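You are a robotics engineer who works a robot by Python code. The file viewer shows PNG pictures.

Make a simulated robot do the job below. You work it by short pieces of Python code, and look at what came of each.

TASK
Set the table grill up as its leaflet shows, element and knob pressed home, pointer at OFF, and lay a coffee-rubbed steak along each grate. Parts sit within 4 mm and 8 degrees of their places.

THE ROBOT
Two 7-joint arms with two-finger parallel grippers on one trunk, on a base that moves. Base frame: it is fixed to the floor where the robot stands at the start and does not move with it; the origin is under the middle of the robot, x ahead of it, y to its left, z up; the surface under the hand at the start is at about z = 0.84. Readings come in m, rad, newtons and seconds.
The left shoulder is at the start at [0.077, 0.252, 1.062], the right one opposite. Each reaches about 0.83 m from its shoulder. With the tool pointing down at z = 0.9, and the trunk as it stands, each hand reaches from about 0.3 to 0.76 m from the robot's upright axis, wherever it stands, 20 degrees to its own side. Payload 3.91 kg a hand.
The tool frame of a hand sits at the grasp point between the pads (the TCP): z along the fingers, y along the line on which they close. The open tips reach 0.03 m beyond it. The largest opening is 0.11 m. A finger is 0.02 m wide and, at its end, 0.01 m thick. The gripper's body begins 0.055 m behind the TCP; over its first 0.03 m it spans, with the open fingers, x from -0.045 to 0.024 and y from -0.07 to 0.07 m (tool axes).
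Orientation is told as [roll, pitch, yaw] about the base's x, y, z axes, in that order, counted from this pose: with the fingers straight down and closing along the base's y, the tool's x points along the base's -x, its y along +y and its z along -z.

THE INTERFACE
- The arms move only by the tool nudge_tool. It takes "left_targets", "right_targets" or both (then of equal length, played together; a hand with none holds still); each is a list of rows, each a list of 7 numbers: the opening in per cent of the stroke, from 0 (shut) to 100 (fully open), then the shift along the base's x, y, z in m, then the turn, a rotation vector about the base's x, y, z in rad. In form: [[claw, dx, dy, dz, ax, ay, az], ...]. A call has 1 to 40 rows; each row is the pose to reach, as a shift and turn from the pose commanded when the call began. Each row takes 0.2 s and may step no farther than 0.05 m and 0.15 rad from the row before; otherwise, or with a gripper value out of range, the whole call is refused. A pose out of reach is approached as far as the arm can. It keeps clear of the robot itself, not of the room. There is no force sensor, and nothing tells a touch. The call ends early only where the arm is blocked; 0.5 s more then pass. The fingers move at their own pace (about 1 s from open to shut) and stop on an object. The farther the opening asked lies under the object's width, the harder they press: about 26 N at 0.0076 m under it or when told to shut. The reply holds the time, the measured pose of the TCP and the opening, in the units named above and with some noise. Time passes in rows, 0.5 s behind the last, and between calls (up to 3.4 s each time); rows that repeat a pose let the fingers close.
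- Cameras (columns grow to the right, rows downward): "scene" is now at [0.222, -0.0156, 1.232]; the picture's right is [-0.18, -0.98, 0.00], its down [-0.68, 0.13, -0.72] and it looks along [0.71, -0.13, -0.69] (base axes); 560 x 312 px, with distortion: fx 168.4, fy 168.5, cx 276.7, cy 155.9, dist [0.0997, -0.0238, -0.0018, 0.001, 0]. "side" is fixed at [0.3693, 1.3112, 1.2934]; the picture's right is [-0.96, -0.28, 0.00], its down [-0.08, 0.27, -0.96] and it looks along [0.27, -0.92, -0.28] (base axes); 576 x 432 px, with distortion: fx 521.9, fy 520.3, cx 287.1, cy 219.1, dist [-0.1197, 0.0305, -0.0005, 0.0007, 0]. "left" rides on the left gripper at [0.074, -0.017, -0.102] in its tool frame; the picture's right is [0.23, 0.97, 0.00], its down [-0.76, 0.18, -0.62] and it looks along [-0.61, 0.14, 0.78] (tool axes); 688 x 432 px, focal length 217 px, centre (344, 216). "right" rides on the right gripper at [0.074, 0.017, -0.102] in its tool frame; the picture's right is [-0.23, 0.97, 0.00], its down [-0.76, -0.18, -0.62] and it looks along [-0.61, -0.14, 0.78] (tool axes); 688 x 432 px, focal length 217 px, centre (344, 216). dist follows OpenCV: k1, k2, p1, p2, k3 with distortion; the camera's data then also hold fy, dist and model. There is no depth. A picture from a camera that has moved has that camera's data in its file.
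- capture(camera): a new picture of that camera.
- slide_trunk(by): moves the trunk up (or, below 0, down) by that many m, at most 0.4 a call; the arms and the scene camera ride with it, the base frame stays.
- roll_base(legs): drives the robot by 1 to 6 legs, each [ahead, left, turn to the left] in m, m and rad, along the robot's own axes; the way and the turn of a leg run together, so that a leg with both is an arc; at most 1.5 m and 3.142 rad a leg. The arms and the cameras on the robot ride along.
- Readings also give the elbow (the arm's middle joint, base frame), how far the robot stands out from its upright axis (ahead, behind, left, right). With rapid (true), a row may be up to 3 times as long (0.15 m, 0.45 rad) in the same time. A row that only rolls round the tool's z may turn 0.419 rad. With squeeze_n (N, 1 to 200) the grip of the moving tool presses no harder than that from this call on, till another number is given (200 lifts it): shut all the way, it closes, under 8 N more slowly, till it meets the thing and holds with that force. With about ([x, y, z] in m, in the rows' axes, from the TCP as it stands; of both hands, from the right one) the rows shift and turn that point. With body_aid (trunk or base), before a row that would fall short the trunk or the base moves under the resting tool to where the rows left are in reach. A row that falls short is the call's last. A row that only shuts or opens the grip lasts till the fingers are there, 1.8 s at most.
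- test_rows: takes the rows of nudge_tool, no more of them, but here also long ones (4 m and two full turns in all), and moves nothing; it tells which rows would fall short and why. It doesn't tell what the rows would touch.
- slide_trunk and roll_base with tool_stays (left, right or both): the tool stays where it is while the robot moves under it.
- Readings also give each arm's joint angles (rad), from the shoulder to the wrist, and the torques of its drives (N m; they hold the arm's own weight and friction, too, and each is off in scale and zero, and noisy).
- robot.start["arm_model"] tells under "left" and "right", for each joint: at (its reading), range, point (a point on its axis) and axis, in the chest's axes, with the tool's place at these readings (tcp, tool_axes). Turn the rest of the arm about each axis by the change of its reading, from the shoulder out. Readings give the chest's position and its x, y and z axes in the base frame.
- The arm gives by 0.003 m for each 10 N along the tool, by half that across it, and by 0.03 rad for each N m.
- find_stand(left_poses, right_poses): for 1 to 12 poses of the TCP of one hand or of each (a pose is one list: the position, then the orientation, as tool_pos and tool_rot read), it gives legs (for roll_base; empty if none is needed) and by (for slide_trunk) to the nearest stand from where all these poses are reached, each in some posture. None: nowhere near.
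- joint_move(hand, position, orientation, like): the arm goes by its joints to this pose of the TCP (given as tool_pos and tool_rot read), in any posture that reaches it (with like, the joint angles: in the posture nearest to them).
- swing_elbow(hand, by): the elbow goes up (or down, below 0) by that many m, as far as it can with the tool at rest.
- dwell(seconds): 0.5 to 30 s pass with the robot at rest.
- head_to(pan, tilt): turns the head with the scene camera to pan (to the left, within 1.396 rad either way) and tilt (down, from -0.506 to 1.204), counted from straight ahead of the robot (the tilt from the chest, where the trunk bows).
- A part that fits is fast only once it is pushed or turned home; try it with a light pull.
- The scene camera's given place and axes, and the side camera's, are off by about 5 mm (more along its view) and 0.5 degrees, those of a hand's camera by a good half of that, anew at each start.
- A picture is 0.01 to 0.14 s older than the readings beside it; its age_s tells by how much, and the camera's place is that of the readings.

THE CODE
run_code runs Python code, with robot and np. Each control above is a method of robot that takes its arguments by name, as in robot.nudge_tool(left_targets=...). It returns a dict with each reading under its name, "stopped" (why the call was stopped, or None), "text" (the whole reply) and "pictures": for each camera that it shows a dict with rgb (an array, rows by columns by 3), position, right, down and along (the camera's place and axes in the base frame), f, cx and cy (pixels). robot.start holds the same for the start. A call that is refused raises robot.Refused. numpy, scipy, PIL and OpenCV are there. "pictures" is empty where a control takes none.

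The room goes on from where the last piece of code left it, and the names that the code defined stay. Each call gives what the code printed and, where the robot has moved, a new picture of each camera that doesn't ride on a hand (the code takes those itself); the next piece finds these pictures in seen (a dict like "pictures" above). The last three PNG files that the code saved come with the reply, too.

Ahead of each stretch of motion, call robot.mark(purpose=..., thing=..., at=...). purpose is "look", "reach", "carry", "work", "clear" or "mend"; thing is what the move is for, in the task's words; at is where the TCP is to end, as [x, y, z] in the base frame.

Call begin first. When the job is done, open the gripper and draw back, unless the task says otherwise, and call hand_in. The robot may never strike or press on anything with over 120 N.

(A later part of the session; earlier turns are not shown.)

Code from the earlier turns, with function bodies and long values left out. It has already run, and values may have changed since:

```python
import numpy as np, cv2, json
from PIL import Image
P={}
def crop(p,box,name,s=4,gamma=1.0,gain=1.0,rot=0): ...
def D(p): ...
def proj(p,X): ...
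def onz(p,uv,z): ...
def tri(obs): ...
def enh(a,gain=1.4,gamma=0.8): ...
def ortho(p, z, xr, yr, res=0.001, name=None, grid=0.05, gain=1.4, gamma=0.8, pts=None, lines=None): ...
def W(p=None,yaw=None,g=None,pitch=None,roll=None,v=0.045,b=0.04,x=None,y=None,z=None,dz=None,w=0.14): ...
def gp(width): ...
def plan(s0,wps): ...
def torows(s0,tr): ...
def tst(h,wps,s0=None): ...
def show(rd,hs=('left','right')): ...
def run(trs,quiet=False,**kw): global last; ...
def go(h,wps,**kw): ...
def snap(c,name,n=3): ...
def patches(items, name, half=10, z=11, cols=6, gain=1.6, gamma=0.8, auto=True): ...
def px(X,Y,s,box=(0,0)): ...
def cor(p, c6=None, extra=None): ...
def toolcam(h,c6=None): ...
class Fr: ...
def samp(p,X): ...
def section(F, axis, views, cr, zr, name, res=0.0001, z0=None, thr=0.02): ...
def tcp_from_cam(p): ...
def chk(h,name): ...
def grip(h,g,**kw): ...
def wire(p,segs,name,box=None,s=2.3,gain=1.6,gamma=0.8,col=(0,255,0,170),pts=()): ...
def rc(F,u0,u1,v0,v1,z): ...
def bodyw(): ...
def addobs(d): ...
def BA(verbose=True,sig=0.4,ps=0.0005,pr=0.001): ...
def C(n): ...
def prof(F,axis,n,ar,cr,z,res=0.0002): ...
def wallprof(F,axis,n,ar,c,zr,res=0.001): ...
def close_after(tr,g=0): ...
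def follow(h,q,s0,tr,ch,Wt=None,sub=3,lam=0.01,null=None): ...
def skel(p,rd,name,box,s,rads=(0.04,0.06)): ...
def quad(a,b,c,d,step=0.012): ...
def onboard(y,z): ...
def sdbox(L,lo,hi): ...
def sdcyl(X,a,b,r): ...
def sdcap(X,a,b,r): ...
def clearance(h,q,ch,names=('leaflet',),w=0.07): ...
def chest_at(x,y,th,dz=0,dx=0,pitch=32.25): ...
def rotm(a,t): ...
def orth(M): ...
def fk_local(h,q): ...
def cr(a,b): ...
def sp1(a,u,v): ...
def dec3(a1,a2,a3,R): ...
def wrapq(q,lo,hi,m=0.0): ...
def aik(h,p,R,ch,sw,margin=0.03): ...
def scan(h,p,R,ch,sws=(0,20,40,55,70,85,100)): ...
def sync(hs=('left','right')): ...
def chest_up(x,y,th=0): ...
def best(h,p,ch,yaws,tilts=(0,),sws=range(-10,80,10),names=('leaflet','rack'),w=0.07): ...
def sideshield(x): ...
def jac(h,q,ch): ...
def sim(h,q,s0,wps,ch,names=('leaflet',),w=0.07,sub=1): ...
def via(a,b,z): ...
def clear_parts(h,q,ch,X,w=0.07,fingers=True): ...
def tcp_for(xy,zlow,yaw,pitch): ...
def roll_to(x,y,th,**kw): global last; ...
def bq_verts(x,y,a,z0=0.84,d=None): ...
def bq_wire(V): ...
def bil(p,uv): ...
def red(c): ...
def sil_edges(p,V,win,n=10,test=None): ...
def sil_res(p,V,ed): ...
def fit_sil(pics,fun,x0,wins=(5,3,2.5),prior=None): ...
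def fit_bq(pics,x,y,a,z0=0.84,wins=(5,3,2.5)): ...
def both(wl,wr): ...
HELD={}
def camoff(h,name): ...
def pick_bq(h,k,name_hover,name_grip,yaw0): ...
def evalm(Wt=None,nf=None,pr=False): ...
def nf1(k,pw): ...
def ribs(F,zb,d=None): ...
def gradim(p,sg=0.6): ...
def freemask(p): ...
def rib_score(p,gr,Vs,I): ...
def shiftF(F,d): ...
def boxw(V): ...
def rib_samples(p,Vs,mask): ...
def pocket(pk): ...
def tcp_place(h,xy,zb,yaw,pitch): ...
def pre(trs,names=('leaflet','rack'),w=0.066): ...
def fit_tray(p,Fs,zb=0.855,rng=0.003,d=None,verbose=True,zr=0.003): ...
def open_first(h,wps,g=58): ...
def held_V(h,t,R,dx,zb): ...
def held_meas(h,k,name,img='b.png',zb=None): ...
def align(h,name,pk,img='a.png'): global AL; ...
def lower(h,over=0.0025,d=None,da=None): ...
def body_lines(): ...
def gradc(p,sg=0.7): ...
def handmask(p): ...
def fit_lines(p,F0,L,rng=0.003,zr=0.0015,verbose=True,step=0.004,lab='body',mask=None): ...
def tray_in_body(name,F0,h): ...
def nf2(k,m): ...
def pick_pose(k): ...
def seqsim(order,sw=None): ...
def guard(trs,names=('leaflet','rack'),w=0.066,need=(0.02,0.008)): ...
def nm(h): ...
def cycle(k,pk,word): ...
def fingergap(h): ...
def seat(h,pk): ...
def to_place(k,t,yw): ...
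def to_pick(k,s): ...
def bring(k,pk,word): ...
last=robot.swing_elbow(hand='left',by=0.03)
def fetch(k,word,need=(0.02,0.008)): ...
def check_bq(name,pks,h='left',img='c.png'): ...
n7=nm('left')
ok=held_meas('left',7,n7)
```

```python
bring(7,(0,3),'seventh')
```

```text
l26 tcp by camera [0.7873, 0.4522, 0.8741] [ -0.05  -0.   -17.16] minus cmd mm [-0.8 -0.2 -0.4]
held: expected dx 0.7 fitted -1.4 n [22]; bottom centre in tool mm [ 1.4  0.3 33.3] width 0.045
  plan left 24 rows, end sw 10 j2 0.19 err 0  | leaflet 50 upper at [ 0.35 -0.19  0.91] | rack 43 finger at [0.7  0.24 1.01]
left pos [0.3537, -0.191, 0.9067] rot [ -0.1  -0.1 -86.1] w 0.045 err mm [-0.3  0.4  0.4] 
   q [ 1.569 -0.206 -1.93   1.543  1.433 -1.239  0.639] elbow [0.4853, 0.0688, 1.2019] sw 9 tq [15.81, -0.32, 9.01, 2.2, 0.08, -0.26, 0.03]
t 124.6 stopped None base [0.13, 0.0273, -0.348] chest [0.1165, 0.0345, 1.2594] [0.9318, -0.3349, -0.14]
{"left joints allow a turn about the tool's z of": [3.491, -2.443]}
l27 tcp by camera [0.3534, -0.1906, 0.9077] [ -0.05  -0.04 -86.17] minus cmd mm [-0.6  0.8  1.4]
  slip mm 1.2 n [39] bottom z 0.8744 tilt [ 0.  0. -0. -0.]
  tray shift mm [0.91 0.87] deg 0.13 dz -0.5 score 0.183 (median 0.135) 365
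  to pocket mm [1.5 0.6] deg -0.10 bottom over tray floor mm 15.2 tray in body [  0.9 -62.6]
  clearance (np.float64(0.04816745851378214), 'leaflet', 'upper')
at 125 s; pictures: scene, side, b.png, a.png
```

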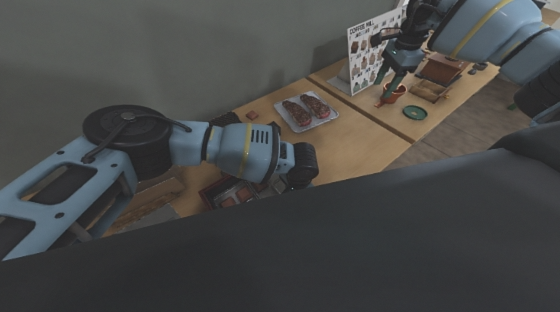

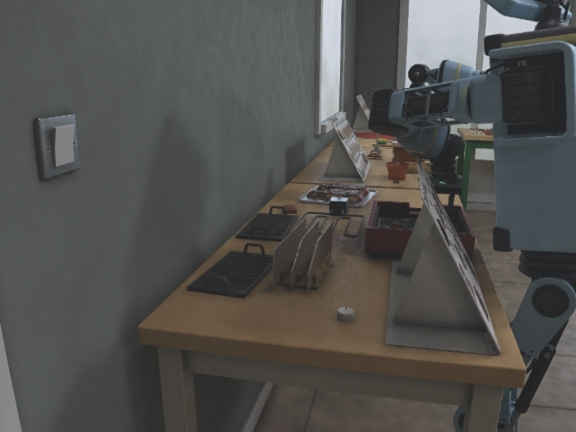

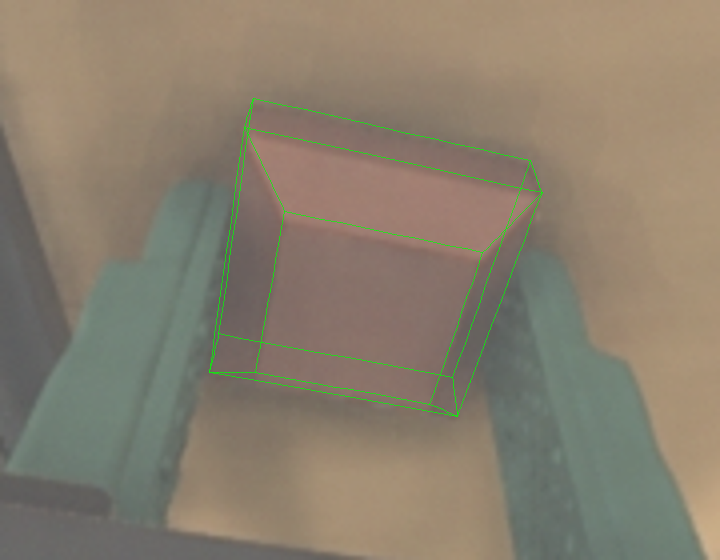

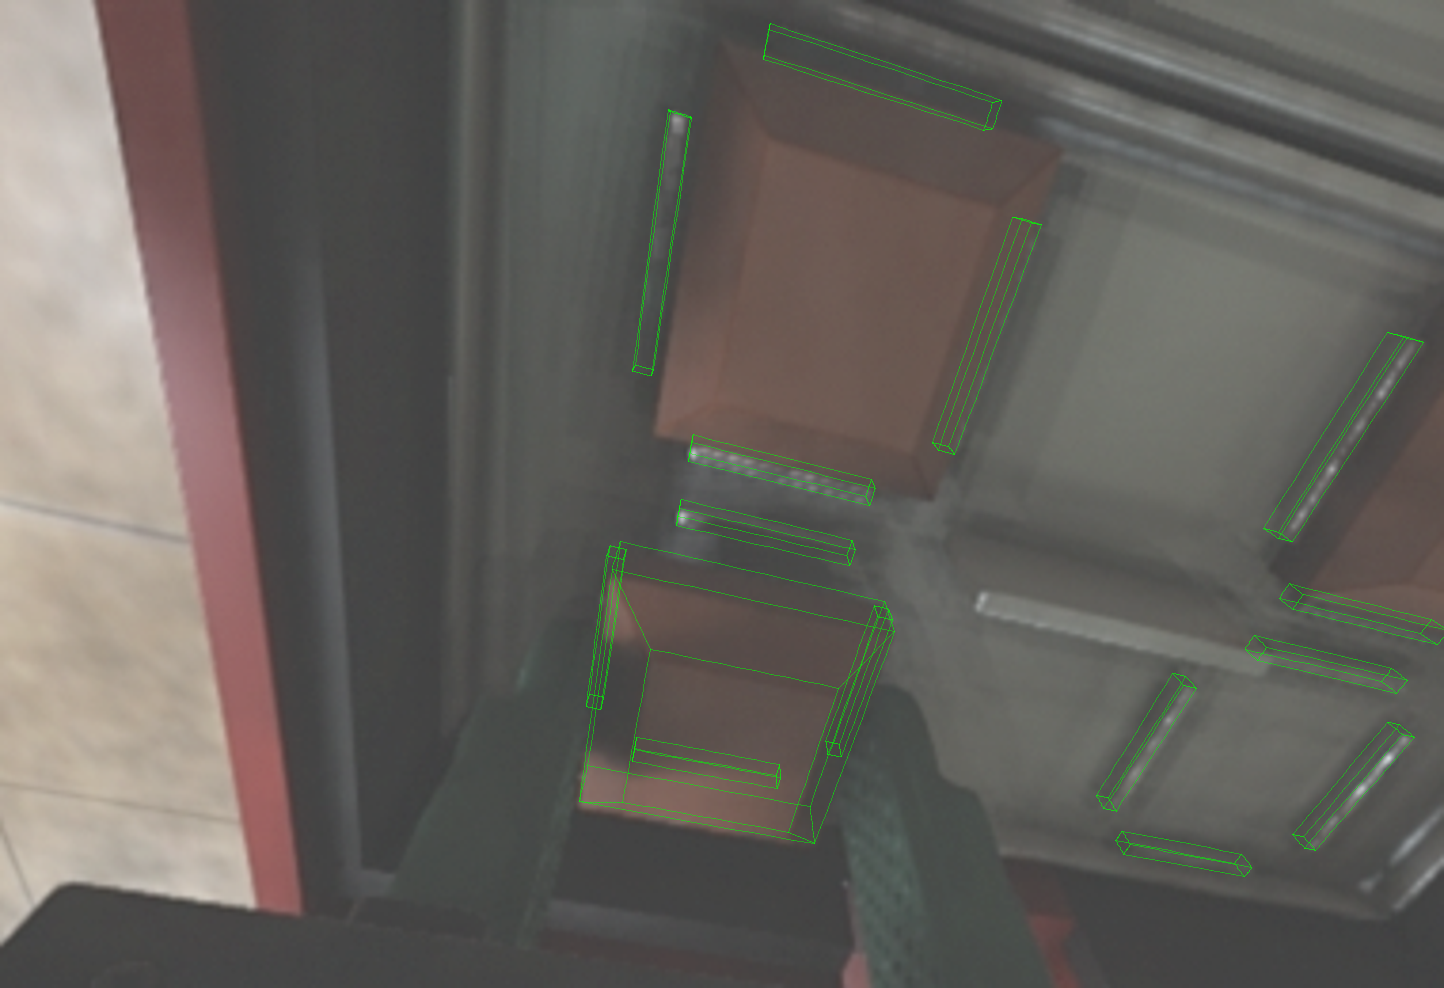

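```python
HELD['left']['V'][:,0]-=0.0013
align('left','l27',(0,3))
seat('left',(0,3))
```

```text
slip mm -0.1 n [39] bottom z 0.8744 tilt [ 0.  0. -0. -0.]
  tray shift mm [0.91 0.87] deg 0.13 dz -0.5 score 0.183 (median 0.135) 365
  to pocket mm [1.5 1.2] deg -0.10 bottom over tray floor mm 15.2 tray in body [  0.9 -62.6]
  clearance (np.float64(0.04816745851378214), 'leaflet', 'upper')
finger gap 3.3, over 3.0
left pos [0.3557, -0.1898, 0.8943] rot [ -0.1  -0.1 -86.1] w 0.045 err mm [0.2 0.4 0.2] 
   q [ 1.546 -0.208 -1.948  1.522  1.415 -1.225  0.627] elbow [0.4808, 0.0698, 1.1926] sw 9 tq [15.84, -1.66, 8.66, 2.83, -0.03, -0.14, 0.07]
t 125.5 stopped None base [0.13, 0.0273, -0.348] chest [0.1164, 0.0345, 1.2594] [0.9318, -0.3349, -0.1401]
{"left joints allow a turn about the tool's z of": [3.491, -2.443]}
l28 tcp by camera [0.356, -0.1921, 0.895] [  0.05  -0.05 -86.24] minus cmd mm [ 0.5 -1.9  0.9]
  slip mm -0.5 n [41] bottom z 0.8617 tilt [ 0.1 -0.  -0.1  0. ]
  tray shift mm [ 1.18 -0.98] deg 0.02 dz -0.6 score 0.189 (median 0.140) 345
  to pocket mm [-0.8  0.9] deg -0.14 bottom over tray floor mm 2.6 tray in body [  1.2 -64.5]
  clearance (np.float64(0.04150193421818209), 'leaflet', 'upper')
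at 126 s; pictures: scene, side, a.png
```

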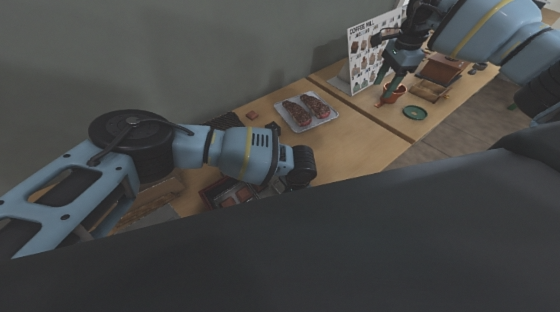

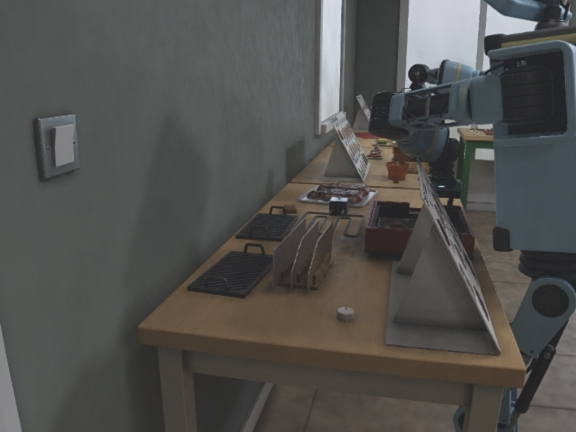

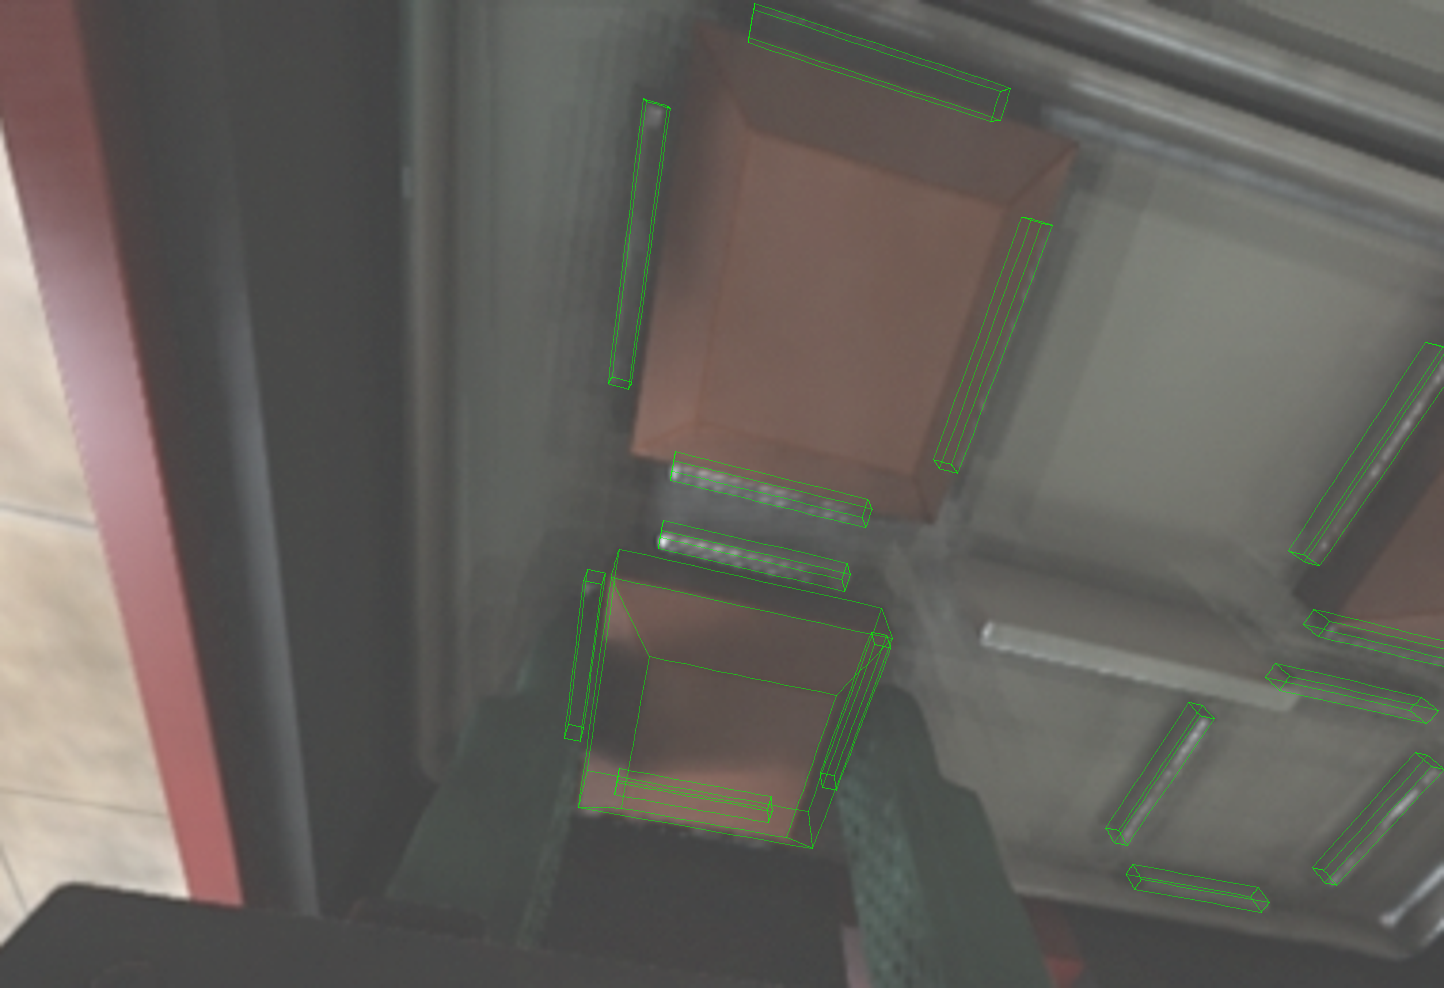

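```python
import os
for k,p in P.items():
    print(k,p.get('cam'),np.round(p['position'],3),np.round(p['along'],2),p['rgb'].shape)
crop(P['leaf'],(0,0,688,432),'a.png',2.4,0.9,1.1)
```

```text
left None [0.357 0.3   1.303] [ 0.61  0.14 -0.78] (432, 688, 3)
right None [ 0.336 -0.122  1.272] [ 0.61 -0.14 -0.78] (432, 688, 3)
scene scene [ 0.222 -0.016  1.232] [ 0.71 -0.13 -0.69] (312, 560, 3)
leaf scene [0.188 0.07  1.233] [ 0.42  0.6  -0.68] (312, 560, 3)
left0 left [0.357 0.3   1.303] [ 0.61  0.14 -0.78] (432, 688, 3)
right0 right [ 0.336 -0.122  1.272] [ 0.61 -0.14 -0.78] (432, 688, 3)
side0 side [0.369 1.311 1.293] [ 0.27 -0.92 -0.28] (432, 576, 3)
scene0 None [ 0.222 -0.016  1.232] [ 0.71 -0.13 -0.69] (312, 560, 3)
s1 scene [ 0.211 -0.018  1.217] [ 0.56 -0.14 -0.81] (312, 560, 3)
r1 right [ 0.437 -0.186  1.162] [-0.14 -0.6  -0.78] (432, 688, 3)
r2 right [ 0.503 -0.444  1.063] [-0.61  0.12 -0.78] (432, 688, 3)
r3 right [ 0.503 -0.436  0.98 ] [-0.62  0.1  -0.78] (432, 688, 3)
r4 right [ 0.478 -0.041  1.062] [-0.62  0.1  -0.78] (432, 688, 3)
s2 scene [ 0.211 -0.019  1.217] [ 0.56 -0.14 -0.81] (312, 560, 3)
r5 right [ 0.475 -0.042  0.996] [-0.62  0.1  -0.78] (432, 688, 3)
s3 scene [ 0.211 -0.018  1.217] [ 0.56 -0.14 -0.81] (312, 560, 3)
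r6 right [ 0.517 -0.646  1.028] [-0.61  0.13 -0.78] (432, 688, 3)
s4 scene [ 0.211 -0.018  1.217] [ 0.56 -0.14 -0.81] (312, 560, 3)
r7 right [ 0.516 -0.646  0.981] [-0.61  0.12 -0.78] (432, 688, 3)
r8 right [ 0.485 -0.167  1.05 ] [-0.61  0.1  -0.78] (432, 688, 3)
r9 right [ 0.485 -0.167  0.995] [-0.61  0.1  -0.78] (432, 688, 3)
s5 scene [ 0.211 -0.018  1.218] [ 0.56 -0.14 -0.81] (312, 560, 3)
side5 side [0.369 1.311 1.293] [ 0.27 -0.92 -0.28] (432, 576, 3)
side6 side [0.369 1.311 1.293] [ 0.27 -0.92 -0.28] (432, 576, 3)
s6 scene [ 0.089 -0.018  1.426] [ 0.56 -0.14 -0.81] (312, 560, 3)
l1 left [0.36  0.301 1.488] [ 0.61  0.14 -0.78] (432, 688, 3)
r10 right [ 0.488 -0.168  1.216] [-0.62  0.1  -0.78] (432, 688, 3)
l2 left [0.566 0.192 1.488] [ 0.62 -0.07 -0.78] (432, 688, 3)
side7 side [0.369 1.311 1.293] [ 0.27 -0.92 -0.28] (432, 576, 3)
l3 left [0.497 0.143 1.339] [ 0.38  0.15 -0.91] (432, 688, 3)
l4 left [0.469 0.139 1.029] [ 0.38  0.16 -0.91] (432, 688, 3)
side8 side [0.369 1.311 1.293] [ 0.27 -0.92 -0.28] (432, 576, 3)
l5 left [0.469 0.141 0.994] [ 0.38  0.15 -0.91] (432, 688, 3)
l6 left [0.437 0.042 1.027] [ 0.17 -0.37 -0.91] (432, 688, 3)
l7 left [0.437 0.042 1.014] [ 0.17 -0.37 -0.91] (432, 688, 3)
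l8 left [0.47  0.215 1.013] [ 0.6   0.15 -0.78] (432, 688, 3)
l9 left [0.469 0.216 0.977] [ 0.6   0.15 -0.78] (432, 688, 3)
l10 left [0.441 0.015 1.01 ] [ 0.18 -0.6  -0.78] (432, 688, 3)
r11 right [ 0.506 -0.554  1.201] [-0.43 -0.45 -0.78] (432, 688, 3)
s7 scene [ 0.206 -0.017  1.426] [ 0.48 -0.33 -0.81] (312, 560, 3)
l11 left [0.438 0.018 0.998] [ 0.18 -0.6  -0.78] (432, 688, 3)
l12 left [0.441 0.017 0.998] [ 0.18 -0.6  -0.78] (432, 688, 3)
l13 left [0.464 0.273 0.993] [ 0.36  0.2  -0.91] (432, 688, 3)
l14 left [ 0.326 -0.028  1.026] [ 0.16 -0.38 -0.91] (432, 688, 3)
l15 left [ 0.326 -0.026  1.015] [ 0.17 -0.38 -0.91] (432, 688, 3)
l16 left [0.632 0.492 0.999] [ 0.3   0.01 -0.95] (432, 688, 3)
l17 left [0.322 0.016 1.032] [ 0.16 -0.26 -0.95] (432, 688, 3)
side9 side [0.369 1.311 1.293] [ 0.27 -0.92 -0.28] (432, 576, 3)
r18 right [ 0.506 -0.554  1.201] [-0.43 -0.45 -0.78] (432, 688, 3)
l18 left [0.322 0.017 1.019] [ 0.16 -0.26 -0.95] (432, 688, 3)
l19 left [0.526 0.424 0.978] [ 0.6  -0.17 -0.78] (432, 688, 3)
l20 left [ 0.443 -0.048  1.01 ] [ 0.18 -0.6  -0.78] (432, 688, 3)
l21 left [ 0.445 -0.047  0.999] [ 0.18 -0.6  -0.78] (432, 688, 3)
l22 left [0.506 0.03  0.976] [ 0.58  0.23 -0.78] (432, 688, 3)
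l23 left [ 0.328 -0.054  1.01 ] [ 0.18 -0.6  -0.78] (432, 688, 3)
l24 left [ 0.33  -0.051  0.996] [ 0.18 -0.6  -0.78] (432, 688, 3)
l25 left [0.712 0.458 0.976] [ 0.62 -0.04 -0.78] (432, 688, 3)
l26 left [0.712 0.458 0.976] [ 0.62 -0.04 -0.78] (432, 688, 3)
l27 left [ 0.331 -0.118  1.01 ] [ 0.18 -0.6  -0.78] (432, 688, 3)
l28 left [ 0.334 -0.119  0.997] [ 0.18 -0.6  -0.78] (432, 688, 3)
at 126 s; pictures: a.png
```

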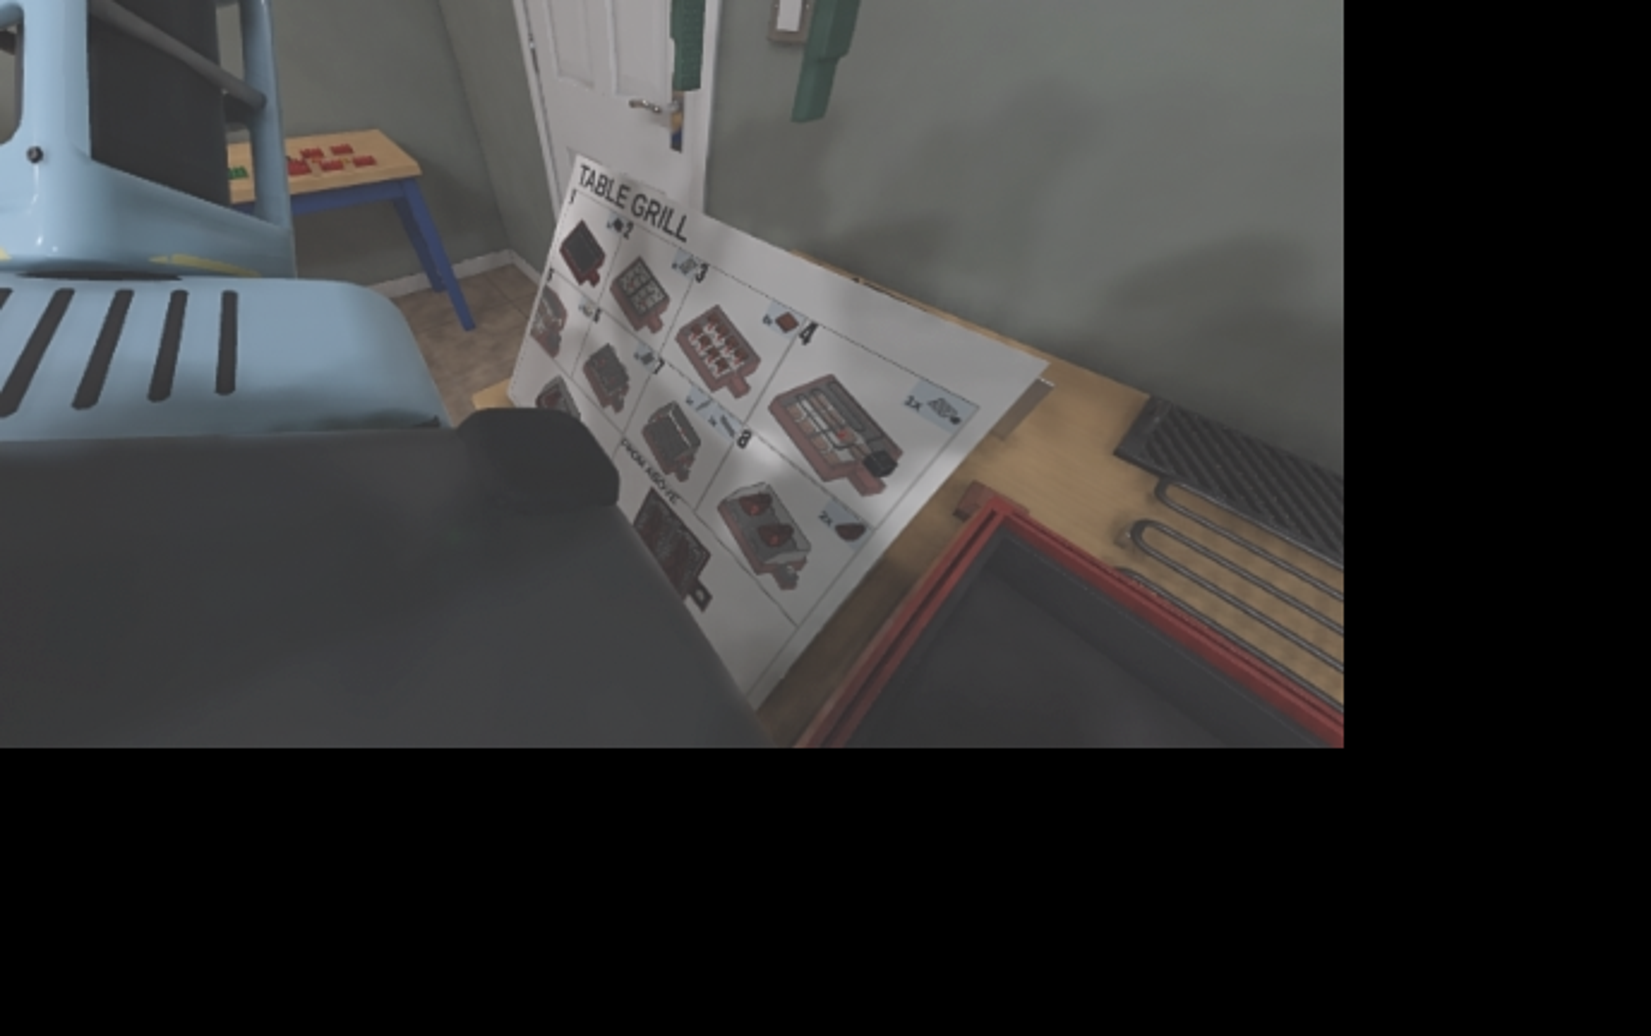

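```python
TLf,TRf,BRf,BLf=map(np.array,[(0.387,0.503,1.106),(0.417,0.084,1.105),(0.272,0.077,0.842),(0.241,0.488,0.842)])
def leafrect(p,name,a=(0,1),b=(0,1),wd=1500):
    hh=int(wd*0.30/0.42*(b[1]-b[0])/(a[1]-a[0]));A,B=np.meshgrid(np.linspace(*a,wd),np.linspace(*b,hh))
    X=(TLf*(1-A[...,None])+TRf*A[...,None])*(1-B[...,None])+(BLf*(1-A[...,None])+BRf*A[...,None])*B[...,None]
    uv=np.nan_to_num(proj(p,X),nan=-100).astype(np.float32);im=cv2.remap(p['rgb'],uv[...,0],uv[...,1],cv2.INTER_CUBIC)
    Image.fromarray(enh(im,1.5,0.8)).save(name)
leafrect(C('leaf'),'a.png')
for n in P:
    if P[n].get('cam'):
        p=C(n);c=(TLf+TRf+BRf+BLf)/4;nrm=np.cross(TRf-TLf,BLf-TLf);nrm/=np.linalg.norm(nrm);nrm*=-np.sign(nrm[0])
        uv=proj(p,np.array([TLf,TRf,BRf,BLf,c]));ins=np.isfinite(uv).all(1)&(uv[:,0]>0)&(uv[:,0]<p['rgb'].shape[1])&(uv[:,1]>0)&(uv[:,1]<p['rgb'].shape[0])
        if ins.any() and nrm@(p['position']-c)>0: print(n,ins,round(nrm@(p['position']-c),3))
```

```text
scene [False  True False False  True] 0.238
leaf [ True  True  True  True  True] 0.26
left0 [ True  True False False  True] 0.136
right0 [False  True False False False] 0.165
side0 [ True  True  True  True  True] 0.06
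s1 [False  True  True False  True] 0.241
s2 [False  True  True False False] 0.24
s3 [False  True  True False False] 0.24
s4 [False  True  True False  True] 0.241
s5 [False  True  True False  True] 0.242
side5 [ True  True  True  True  True] 0.06
side6 [ True  True  True  True  True] 0.06
s6 [False  True  True  True  True] 0.449
l1 [ True  True False  True  True] 0.223
r10 [False  True  True  True  True] 0.008
side7 [ True  True  True  True  True] 0.06
l3 [ True False False  True  True] 0.042
side8 [ True  True  True  True  True] 0.06
s7 [False  True  True False False] 0.347
l17 [False False  True False False] 0.051
side9 [ True  True  True  True  True] 0.06
l18 [False False  True False False] 0.044
at 126 s; pictures: a.png
```

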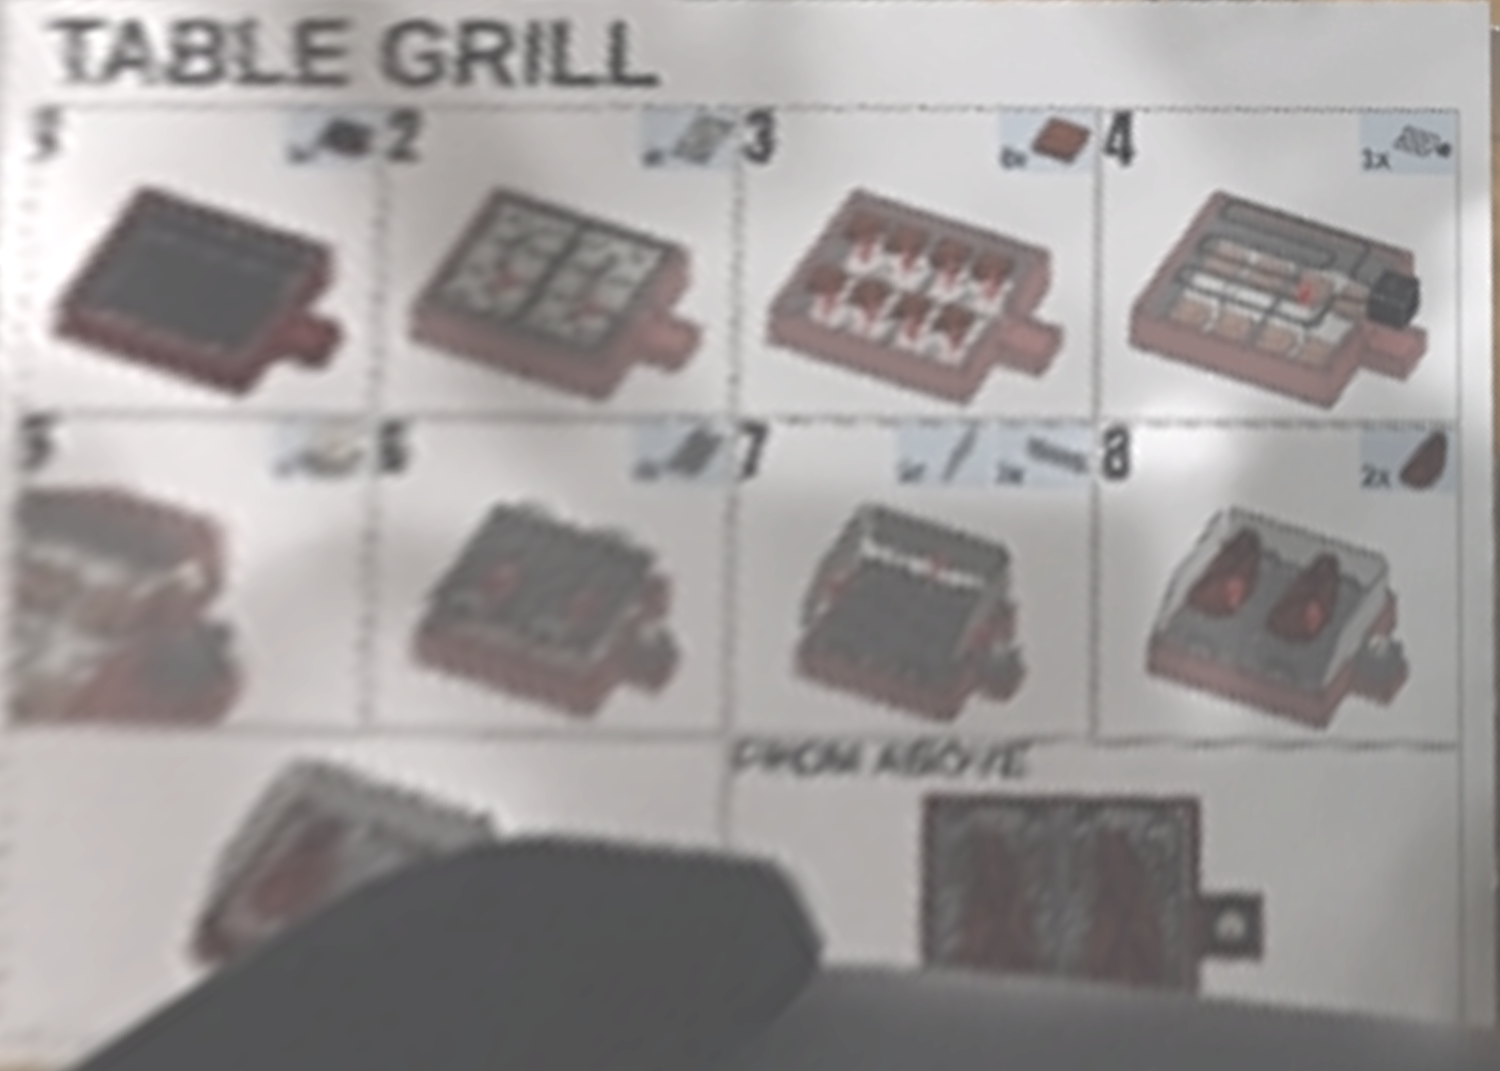

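```python
ortho(C('l2'),0.85,(0.45,0.95),(-0.40,0.55),0.0006,'a.png',gain=1.8)
ortho(C('l25'),0.85,(0.68,0.90),(0.12,0.46),0.00025,'b.png',grid=0.02,gain=2.2)
crop(P['l16'],(0,0,688,432),'c.png',2.3,0.8,1.6)
```

```text
at 126 s; pictures: a.png, b.png, c.png
```

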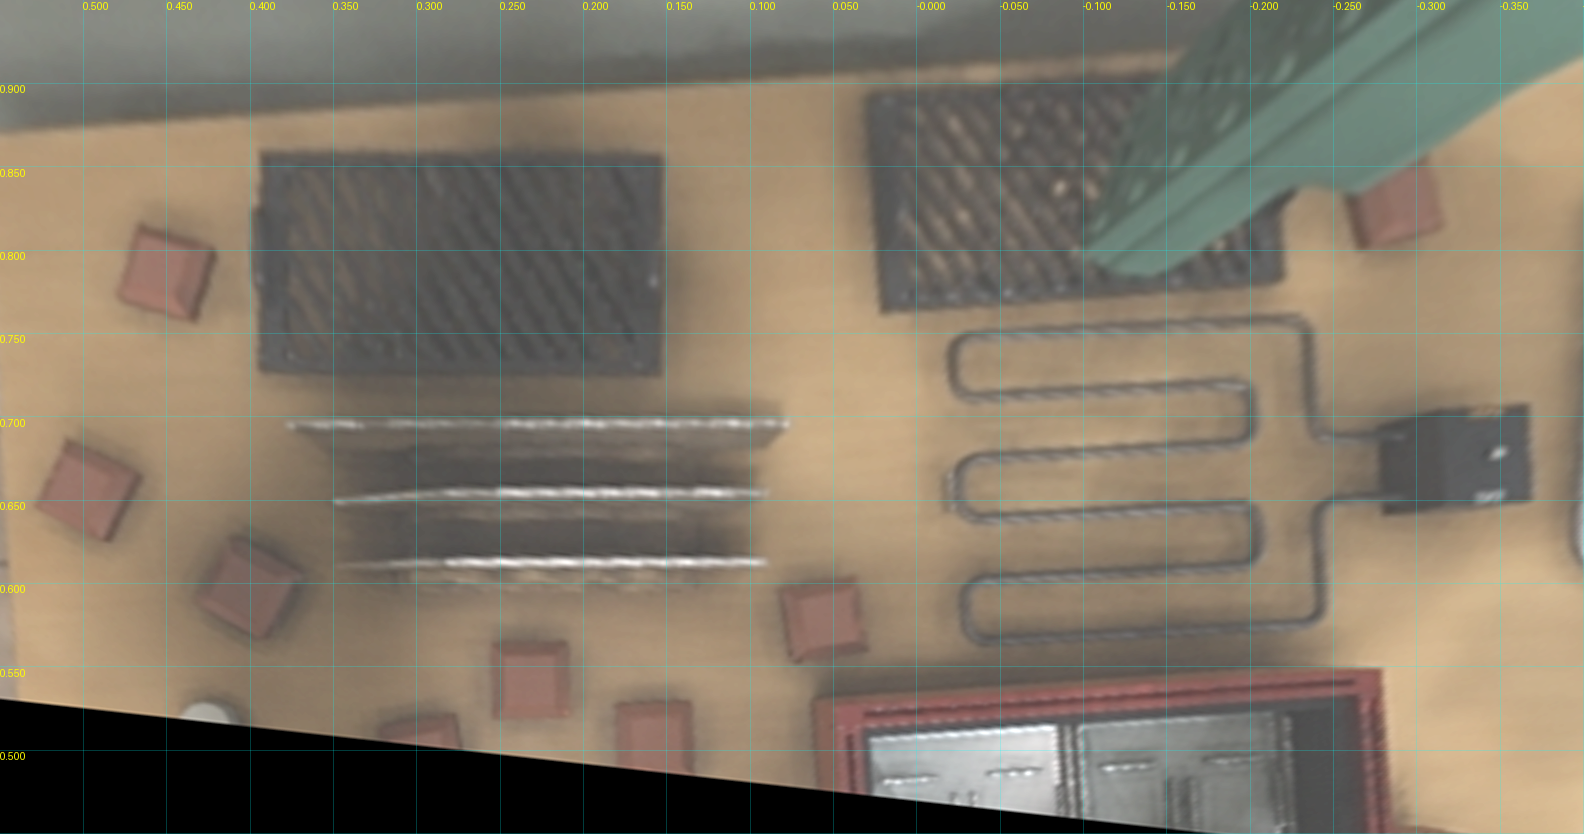

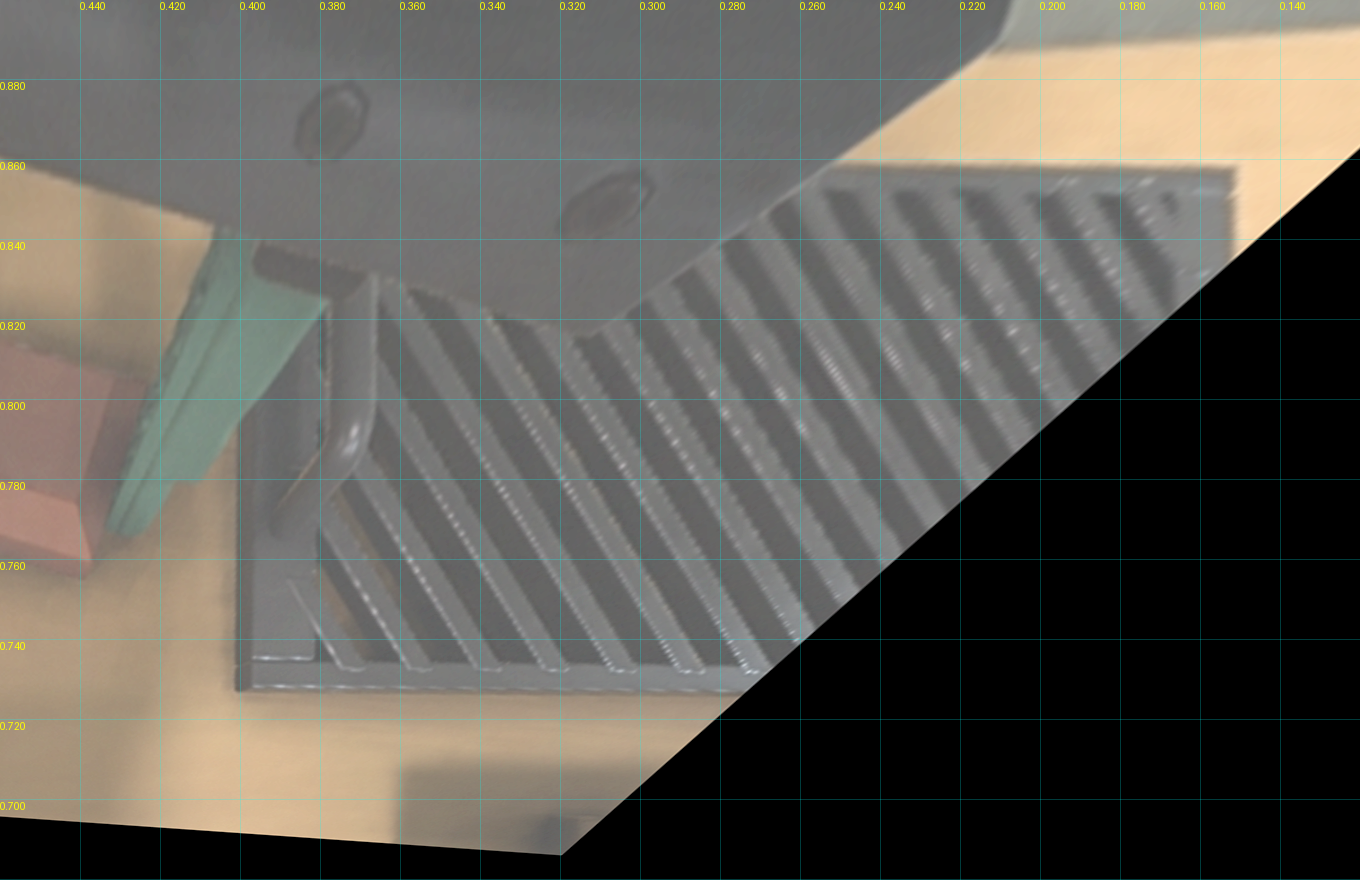

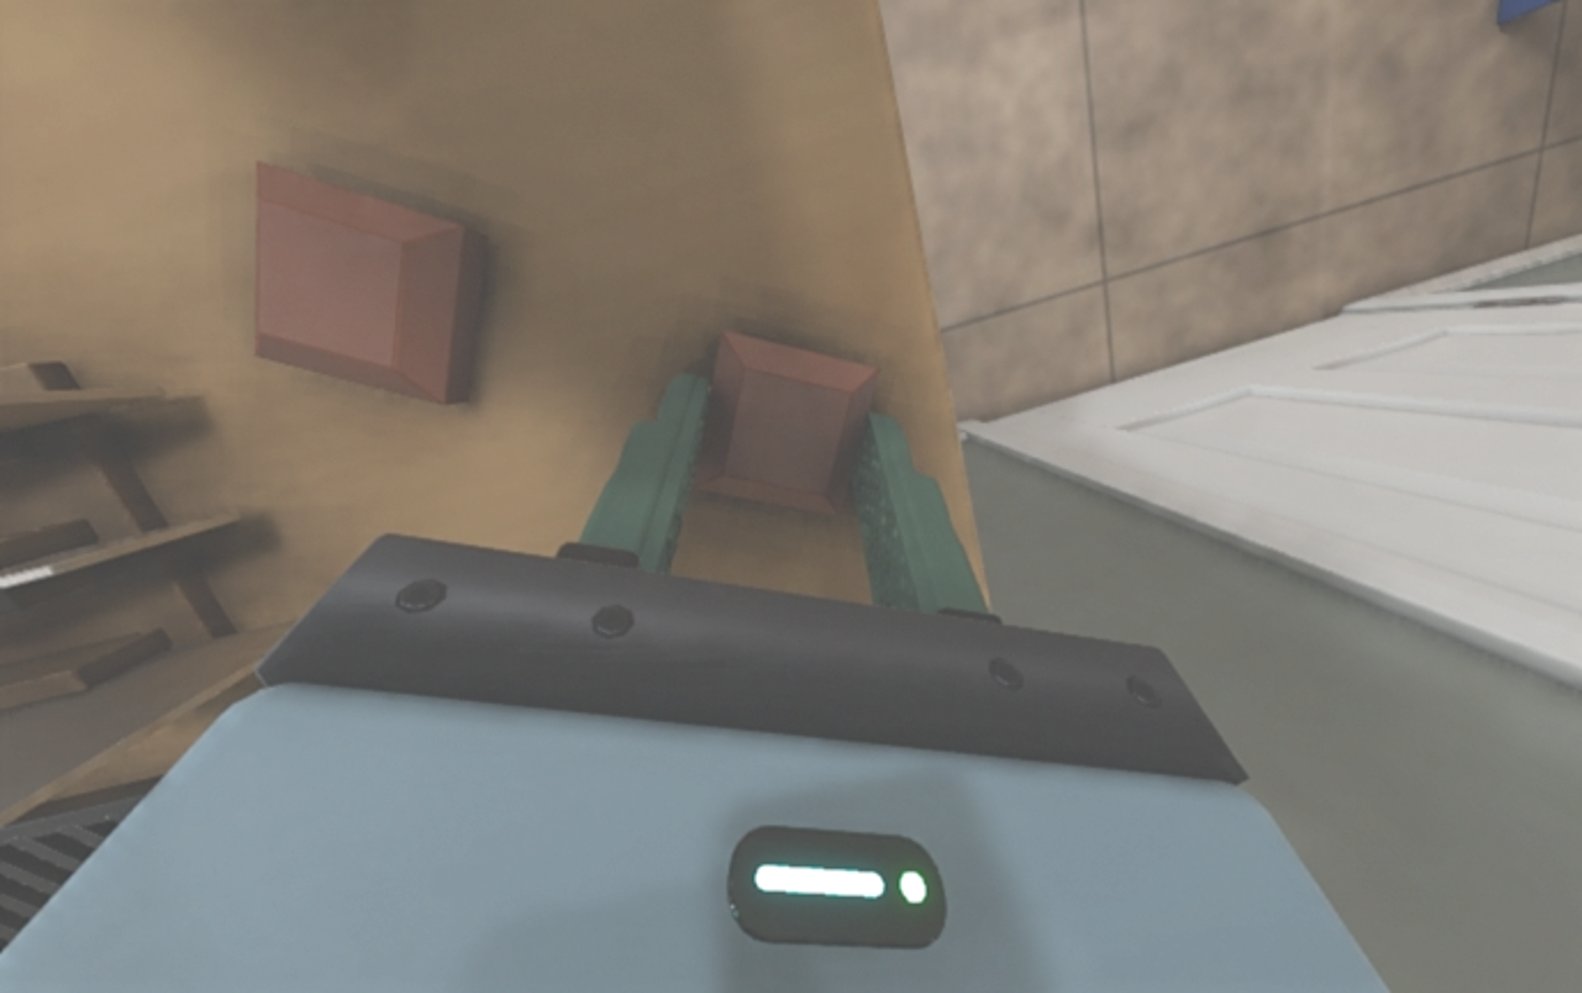

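```python
K0=np.array([0.514,0.427,0.852])
items=[]
for n in P:
    if P[n].get('cam'):
        p=C(n);uv=proj(p,K0)
        if np.isfinite(uv).all() and 5<uv[0]<p['rgb'].shape[1]-5 and 5<uv[1]<p['rgb'].shape[0]-5 and (K0-p['position'])@p['along']>0:
            print(n,np.round(uv),round(np.linalg.norm(K0-p['position']),3))
            if n in('left0','side0','l1','l2','l3','l4','l5','l8','l9','l13','l19','side9'): items.append((n,p,uv))
patches(items,'a.png',half=26,z=5,cols=6)
print(last['stands out'])
```

```text
scene [ 56. 213.] 0.654
leaf [292. 143.] 0.615
left0 [382. 152.] 0.495
side0 [346. 313.] 1.005
s1 [ 44. 183.] 0.652
s2 [ 43. 183.] 0.652
s3 [ 43. 183.] 0.652
s4 [ 44. 183.] 0.652
s5 [ 44. 183.] 0.653
side5 [346. 313.] 1.005
side6 [346. 313.] 1.005
s6 [127. 179.] 0.843
l1 [374. 126.] 0.666
side7 [346. 313.] 1.005
l3 [448. 163.] 0.564
l4 [587. 245.] 0.34
side8 [346. 313.] 1.005
l5 [631. 264.] 0.322
l8 [569. 184.] 0.269
l9 [605. 210.] 0.248
s7 [ 62. 284.] 0.789
l13 [479. 260.] 0.215
side9 [346. 313.] 1.005
l19 [335.  13.] 0.127
[0.579, 0.28, 0.317, 0.58]
at 126 s; pictures: a.png
```

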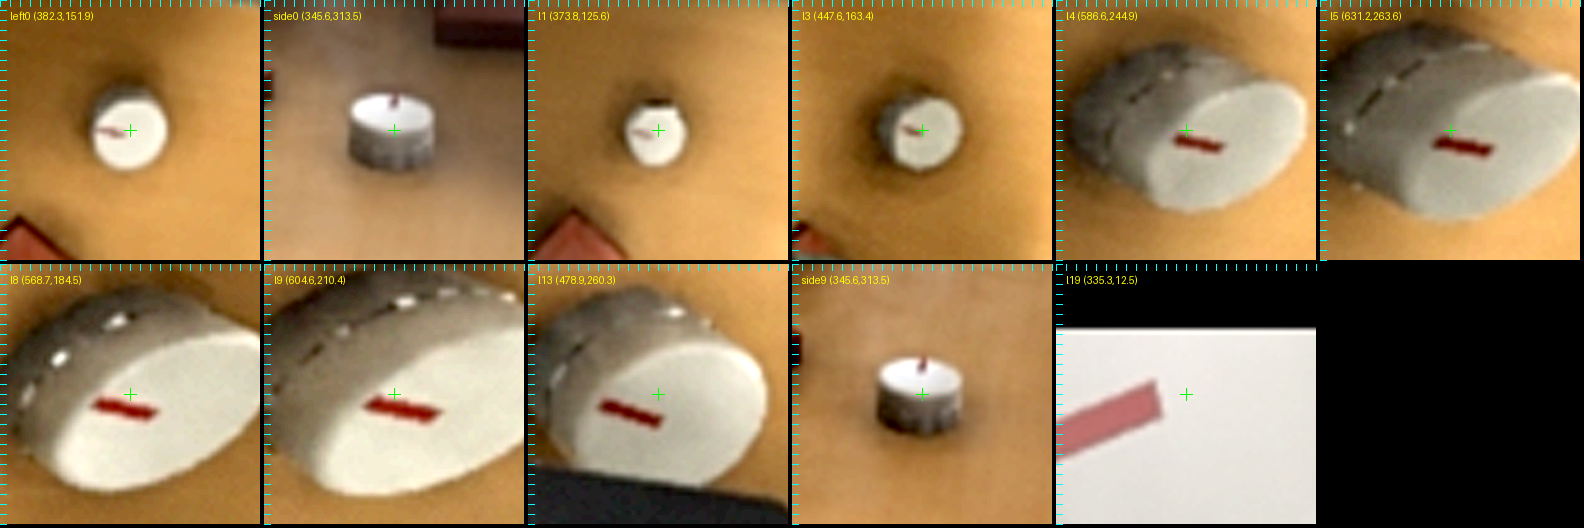

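```python
def redline(p,c,r=28):
    x0,y0=int(max(c[0]-r,0)),int(max(c[1]-r,0));a=p['rgb'][y0:int(c[1]+r),x0:int(c[0]+r)].astype(float)
    m=np.clip((a[...,0]-a[...,1])/(a[...,0]+5)-0.0,0,1);m=m*(np.abs(a[...,1]-a[...,2])<12)*(m>0.10)
    ys,xs=np.nonzero(m);w=m[ys,xs];return np.c_[xs+x0,ys+y0].astype(float),w
obs=[];RL={}
for n in('l4','l5','l8','l9','l13','l19'):
    p=C(n);uv,w=redline(p,proj(p,K0),60 if n=='l19' else 22);c=(uv*w[:,None]).sum(0)/w.sum();RL[n]=(uv,w);print(n,len(w),c)
    if n!='l19': obs.append((p,c))
X,e=tri(obs);print(X.tolist(),e)
for n,(uv,w) in RL.items():
    Q=onz(C(n),uv,X[2])[:,:2];c=(Q*w[:,None]).sum(0)/w.sum();ev,V=np.linalg.eigh(np.cov((Q-c).T,aweights=w));print(n,c.round(4).tolist(),np.degrees(np.arctan2(V[1,1],V[0,1]))%180,np.sqrt(ev*12)*1000)
ims=[ortho(C(n),X[2],(0.485,0.545),(0.395,0.455),0.00012,grid=0.01,gain=1.3) for n in('l19','l13','l8','l4','left0','l3')]
o=Image.new('RGB',(1500,1000));[o.paste(im,(500*(i%3),500*(i//3))) for i,im in enumerate(ims)];o.save('a.png')
```

```text
l4 384 [576.112 239.377]
l5 187 [626.045 257.248]
l8 374 [565.31  183.655]
l9 177 [600.939 217.995]
l13 192 [474.505 255.941]
l19 1095 [329.687  35.064]
[0.5124529855033706, 0.4176770111397148, 0.8539837952916224] [array([6.4, 3.6]), array([1.2, 4.4]), array([-2.1, -1.8]), array([ -1.9, -10. ]), array([-2. ,  1.1])]
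l4 [0.511, 0.4081] 37.99134500203351 [33.185 69.253]
l5 [0.5092, 0.4132] 48.31948237115242 [33.003 60.857]
l8 [0.5142, 0.4217] 57.64550025046733 [32.976 71.983]
l9 [0.5199, 0.4283] 65.60581769461724 [23.761 53.063]
l13 [0.5114, 0.4193] 64.87328198437199 [23.668 66.724]
l19 [0.5208, 0.4226] 48.33269433210991 [19.471 37.991]
at 126 s; pictures: a.png
```

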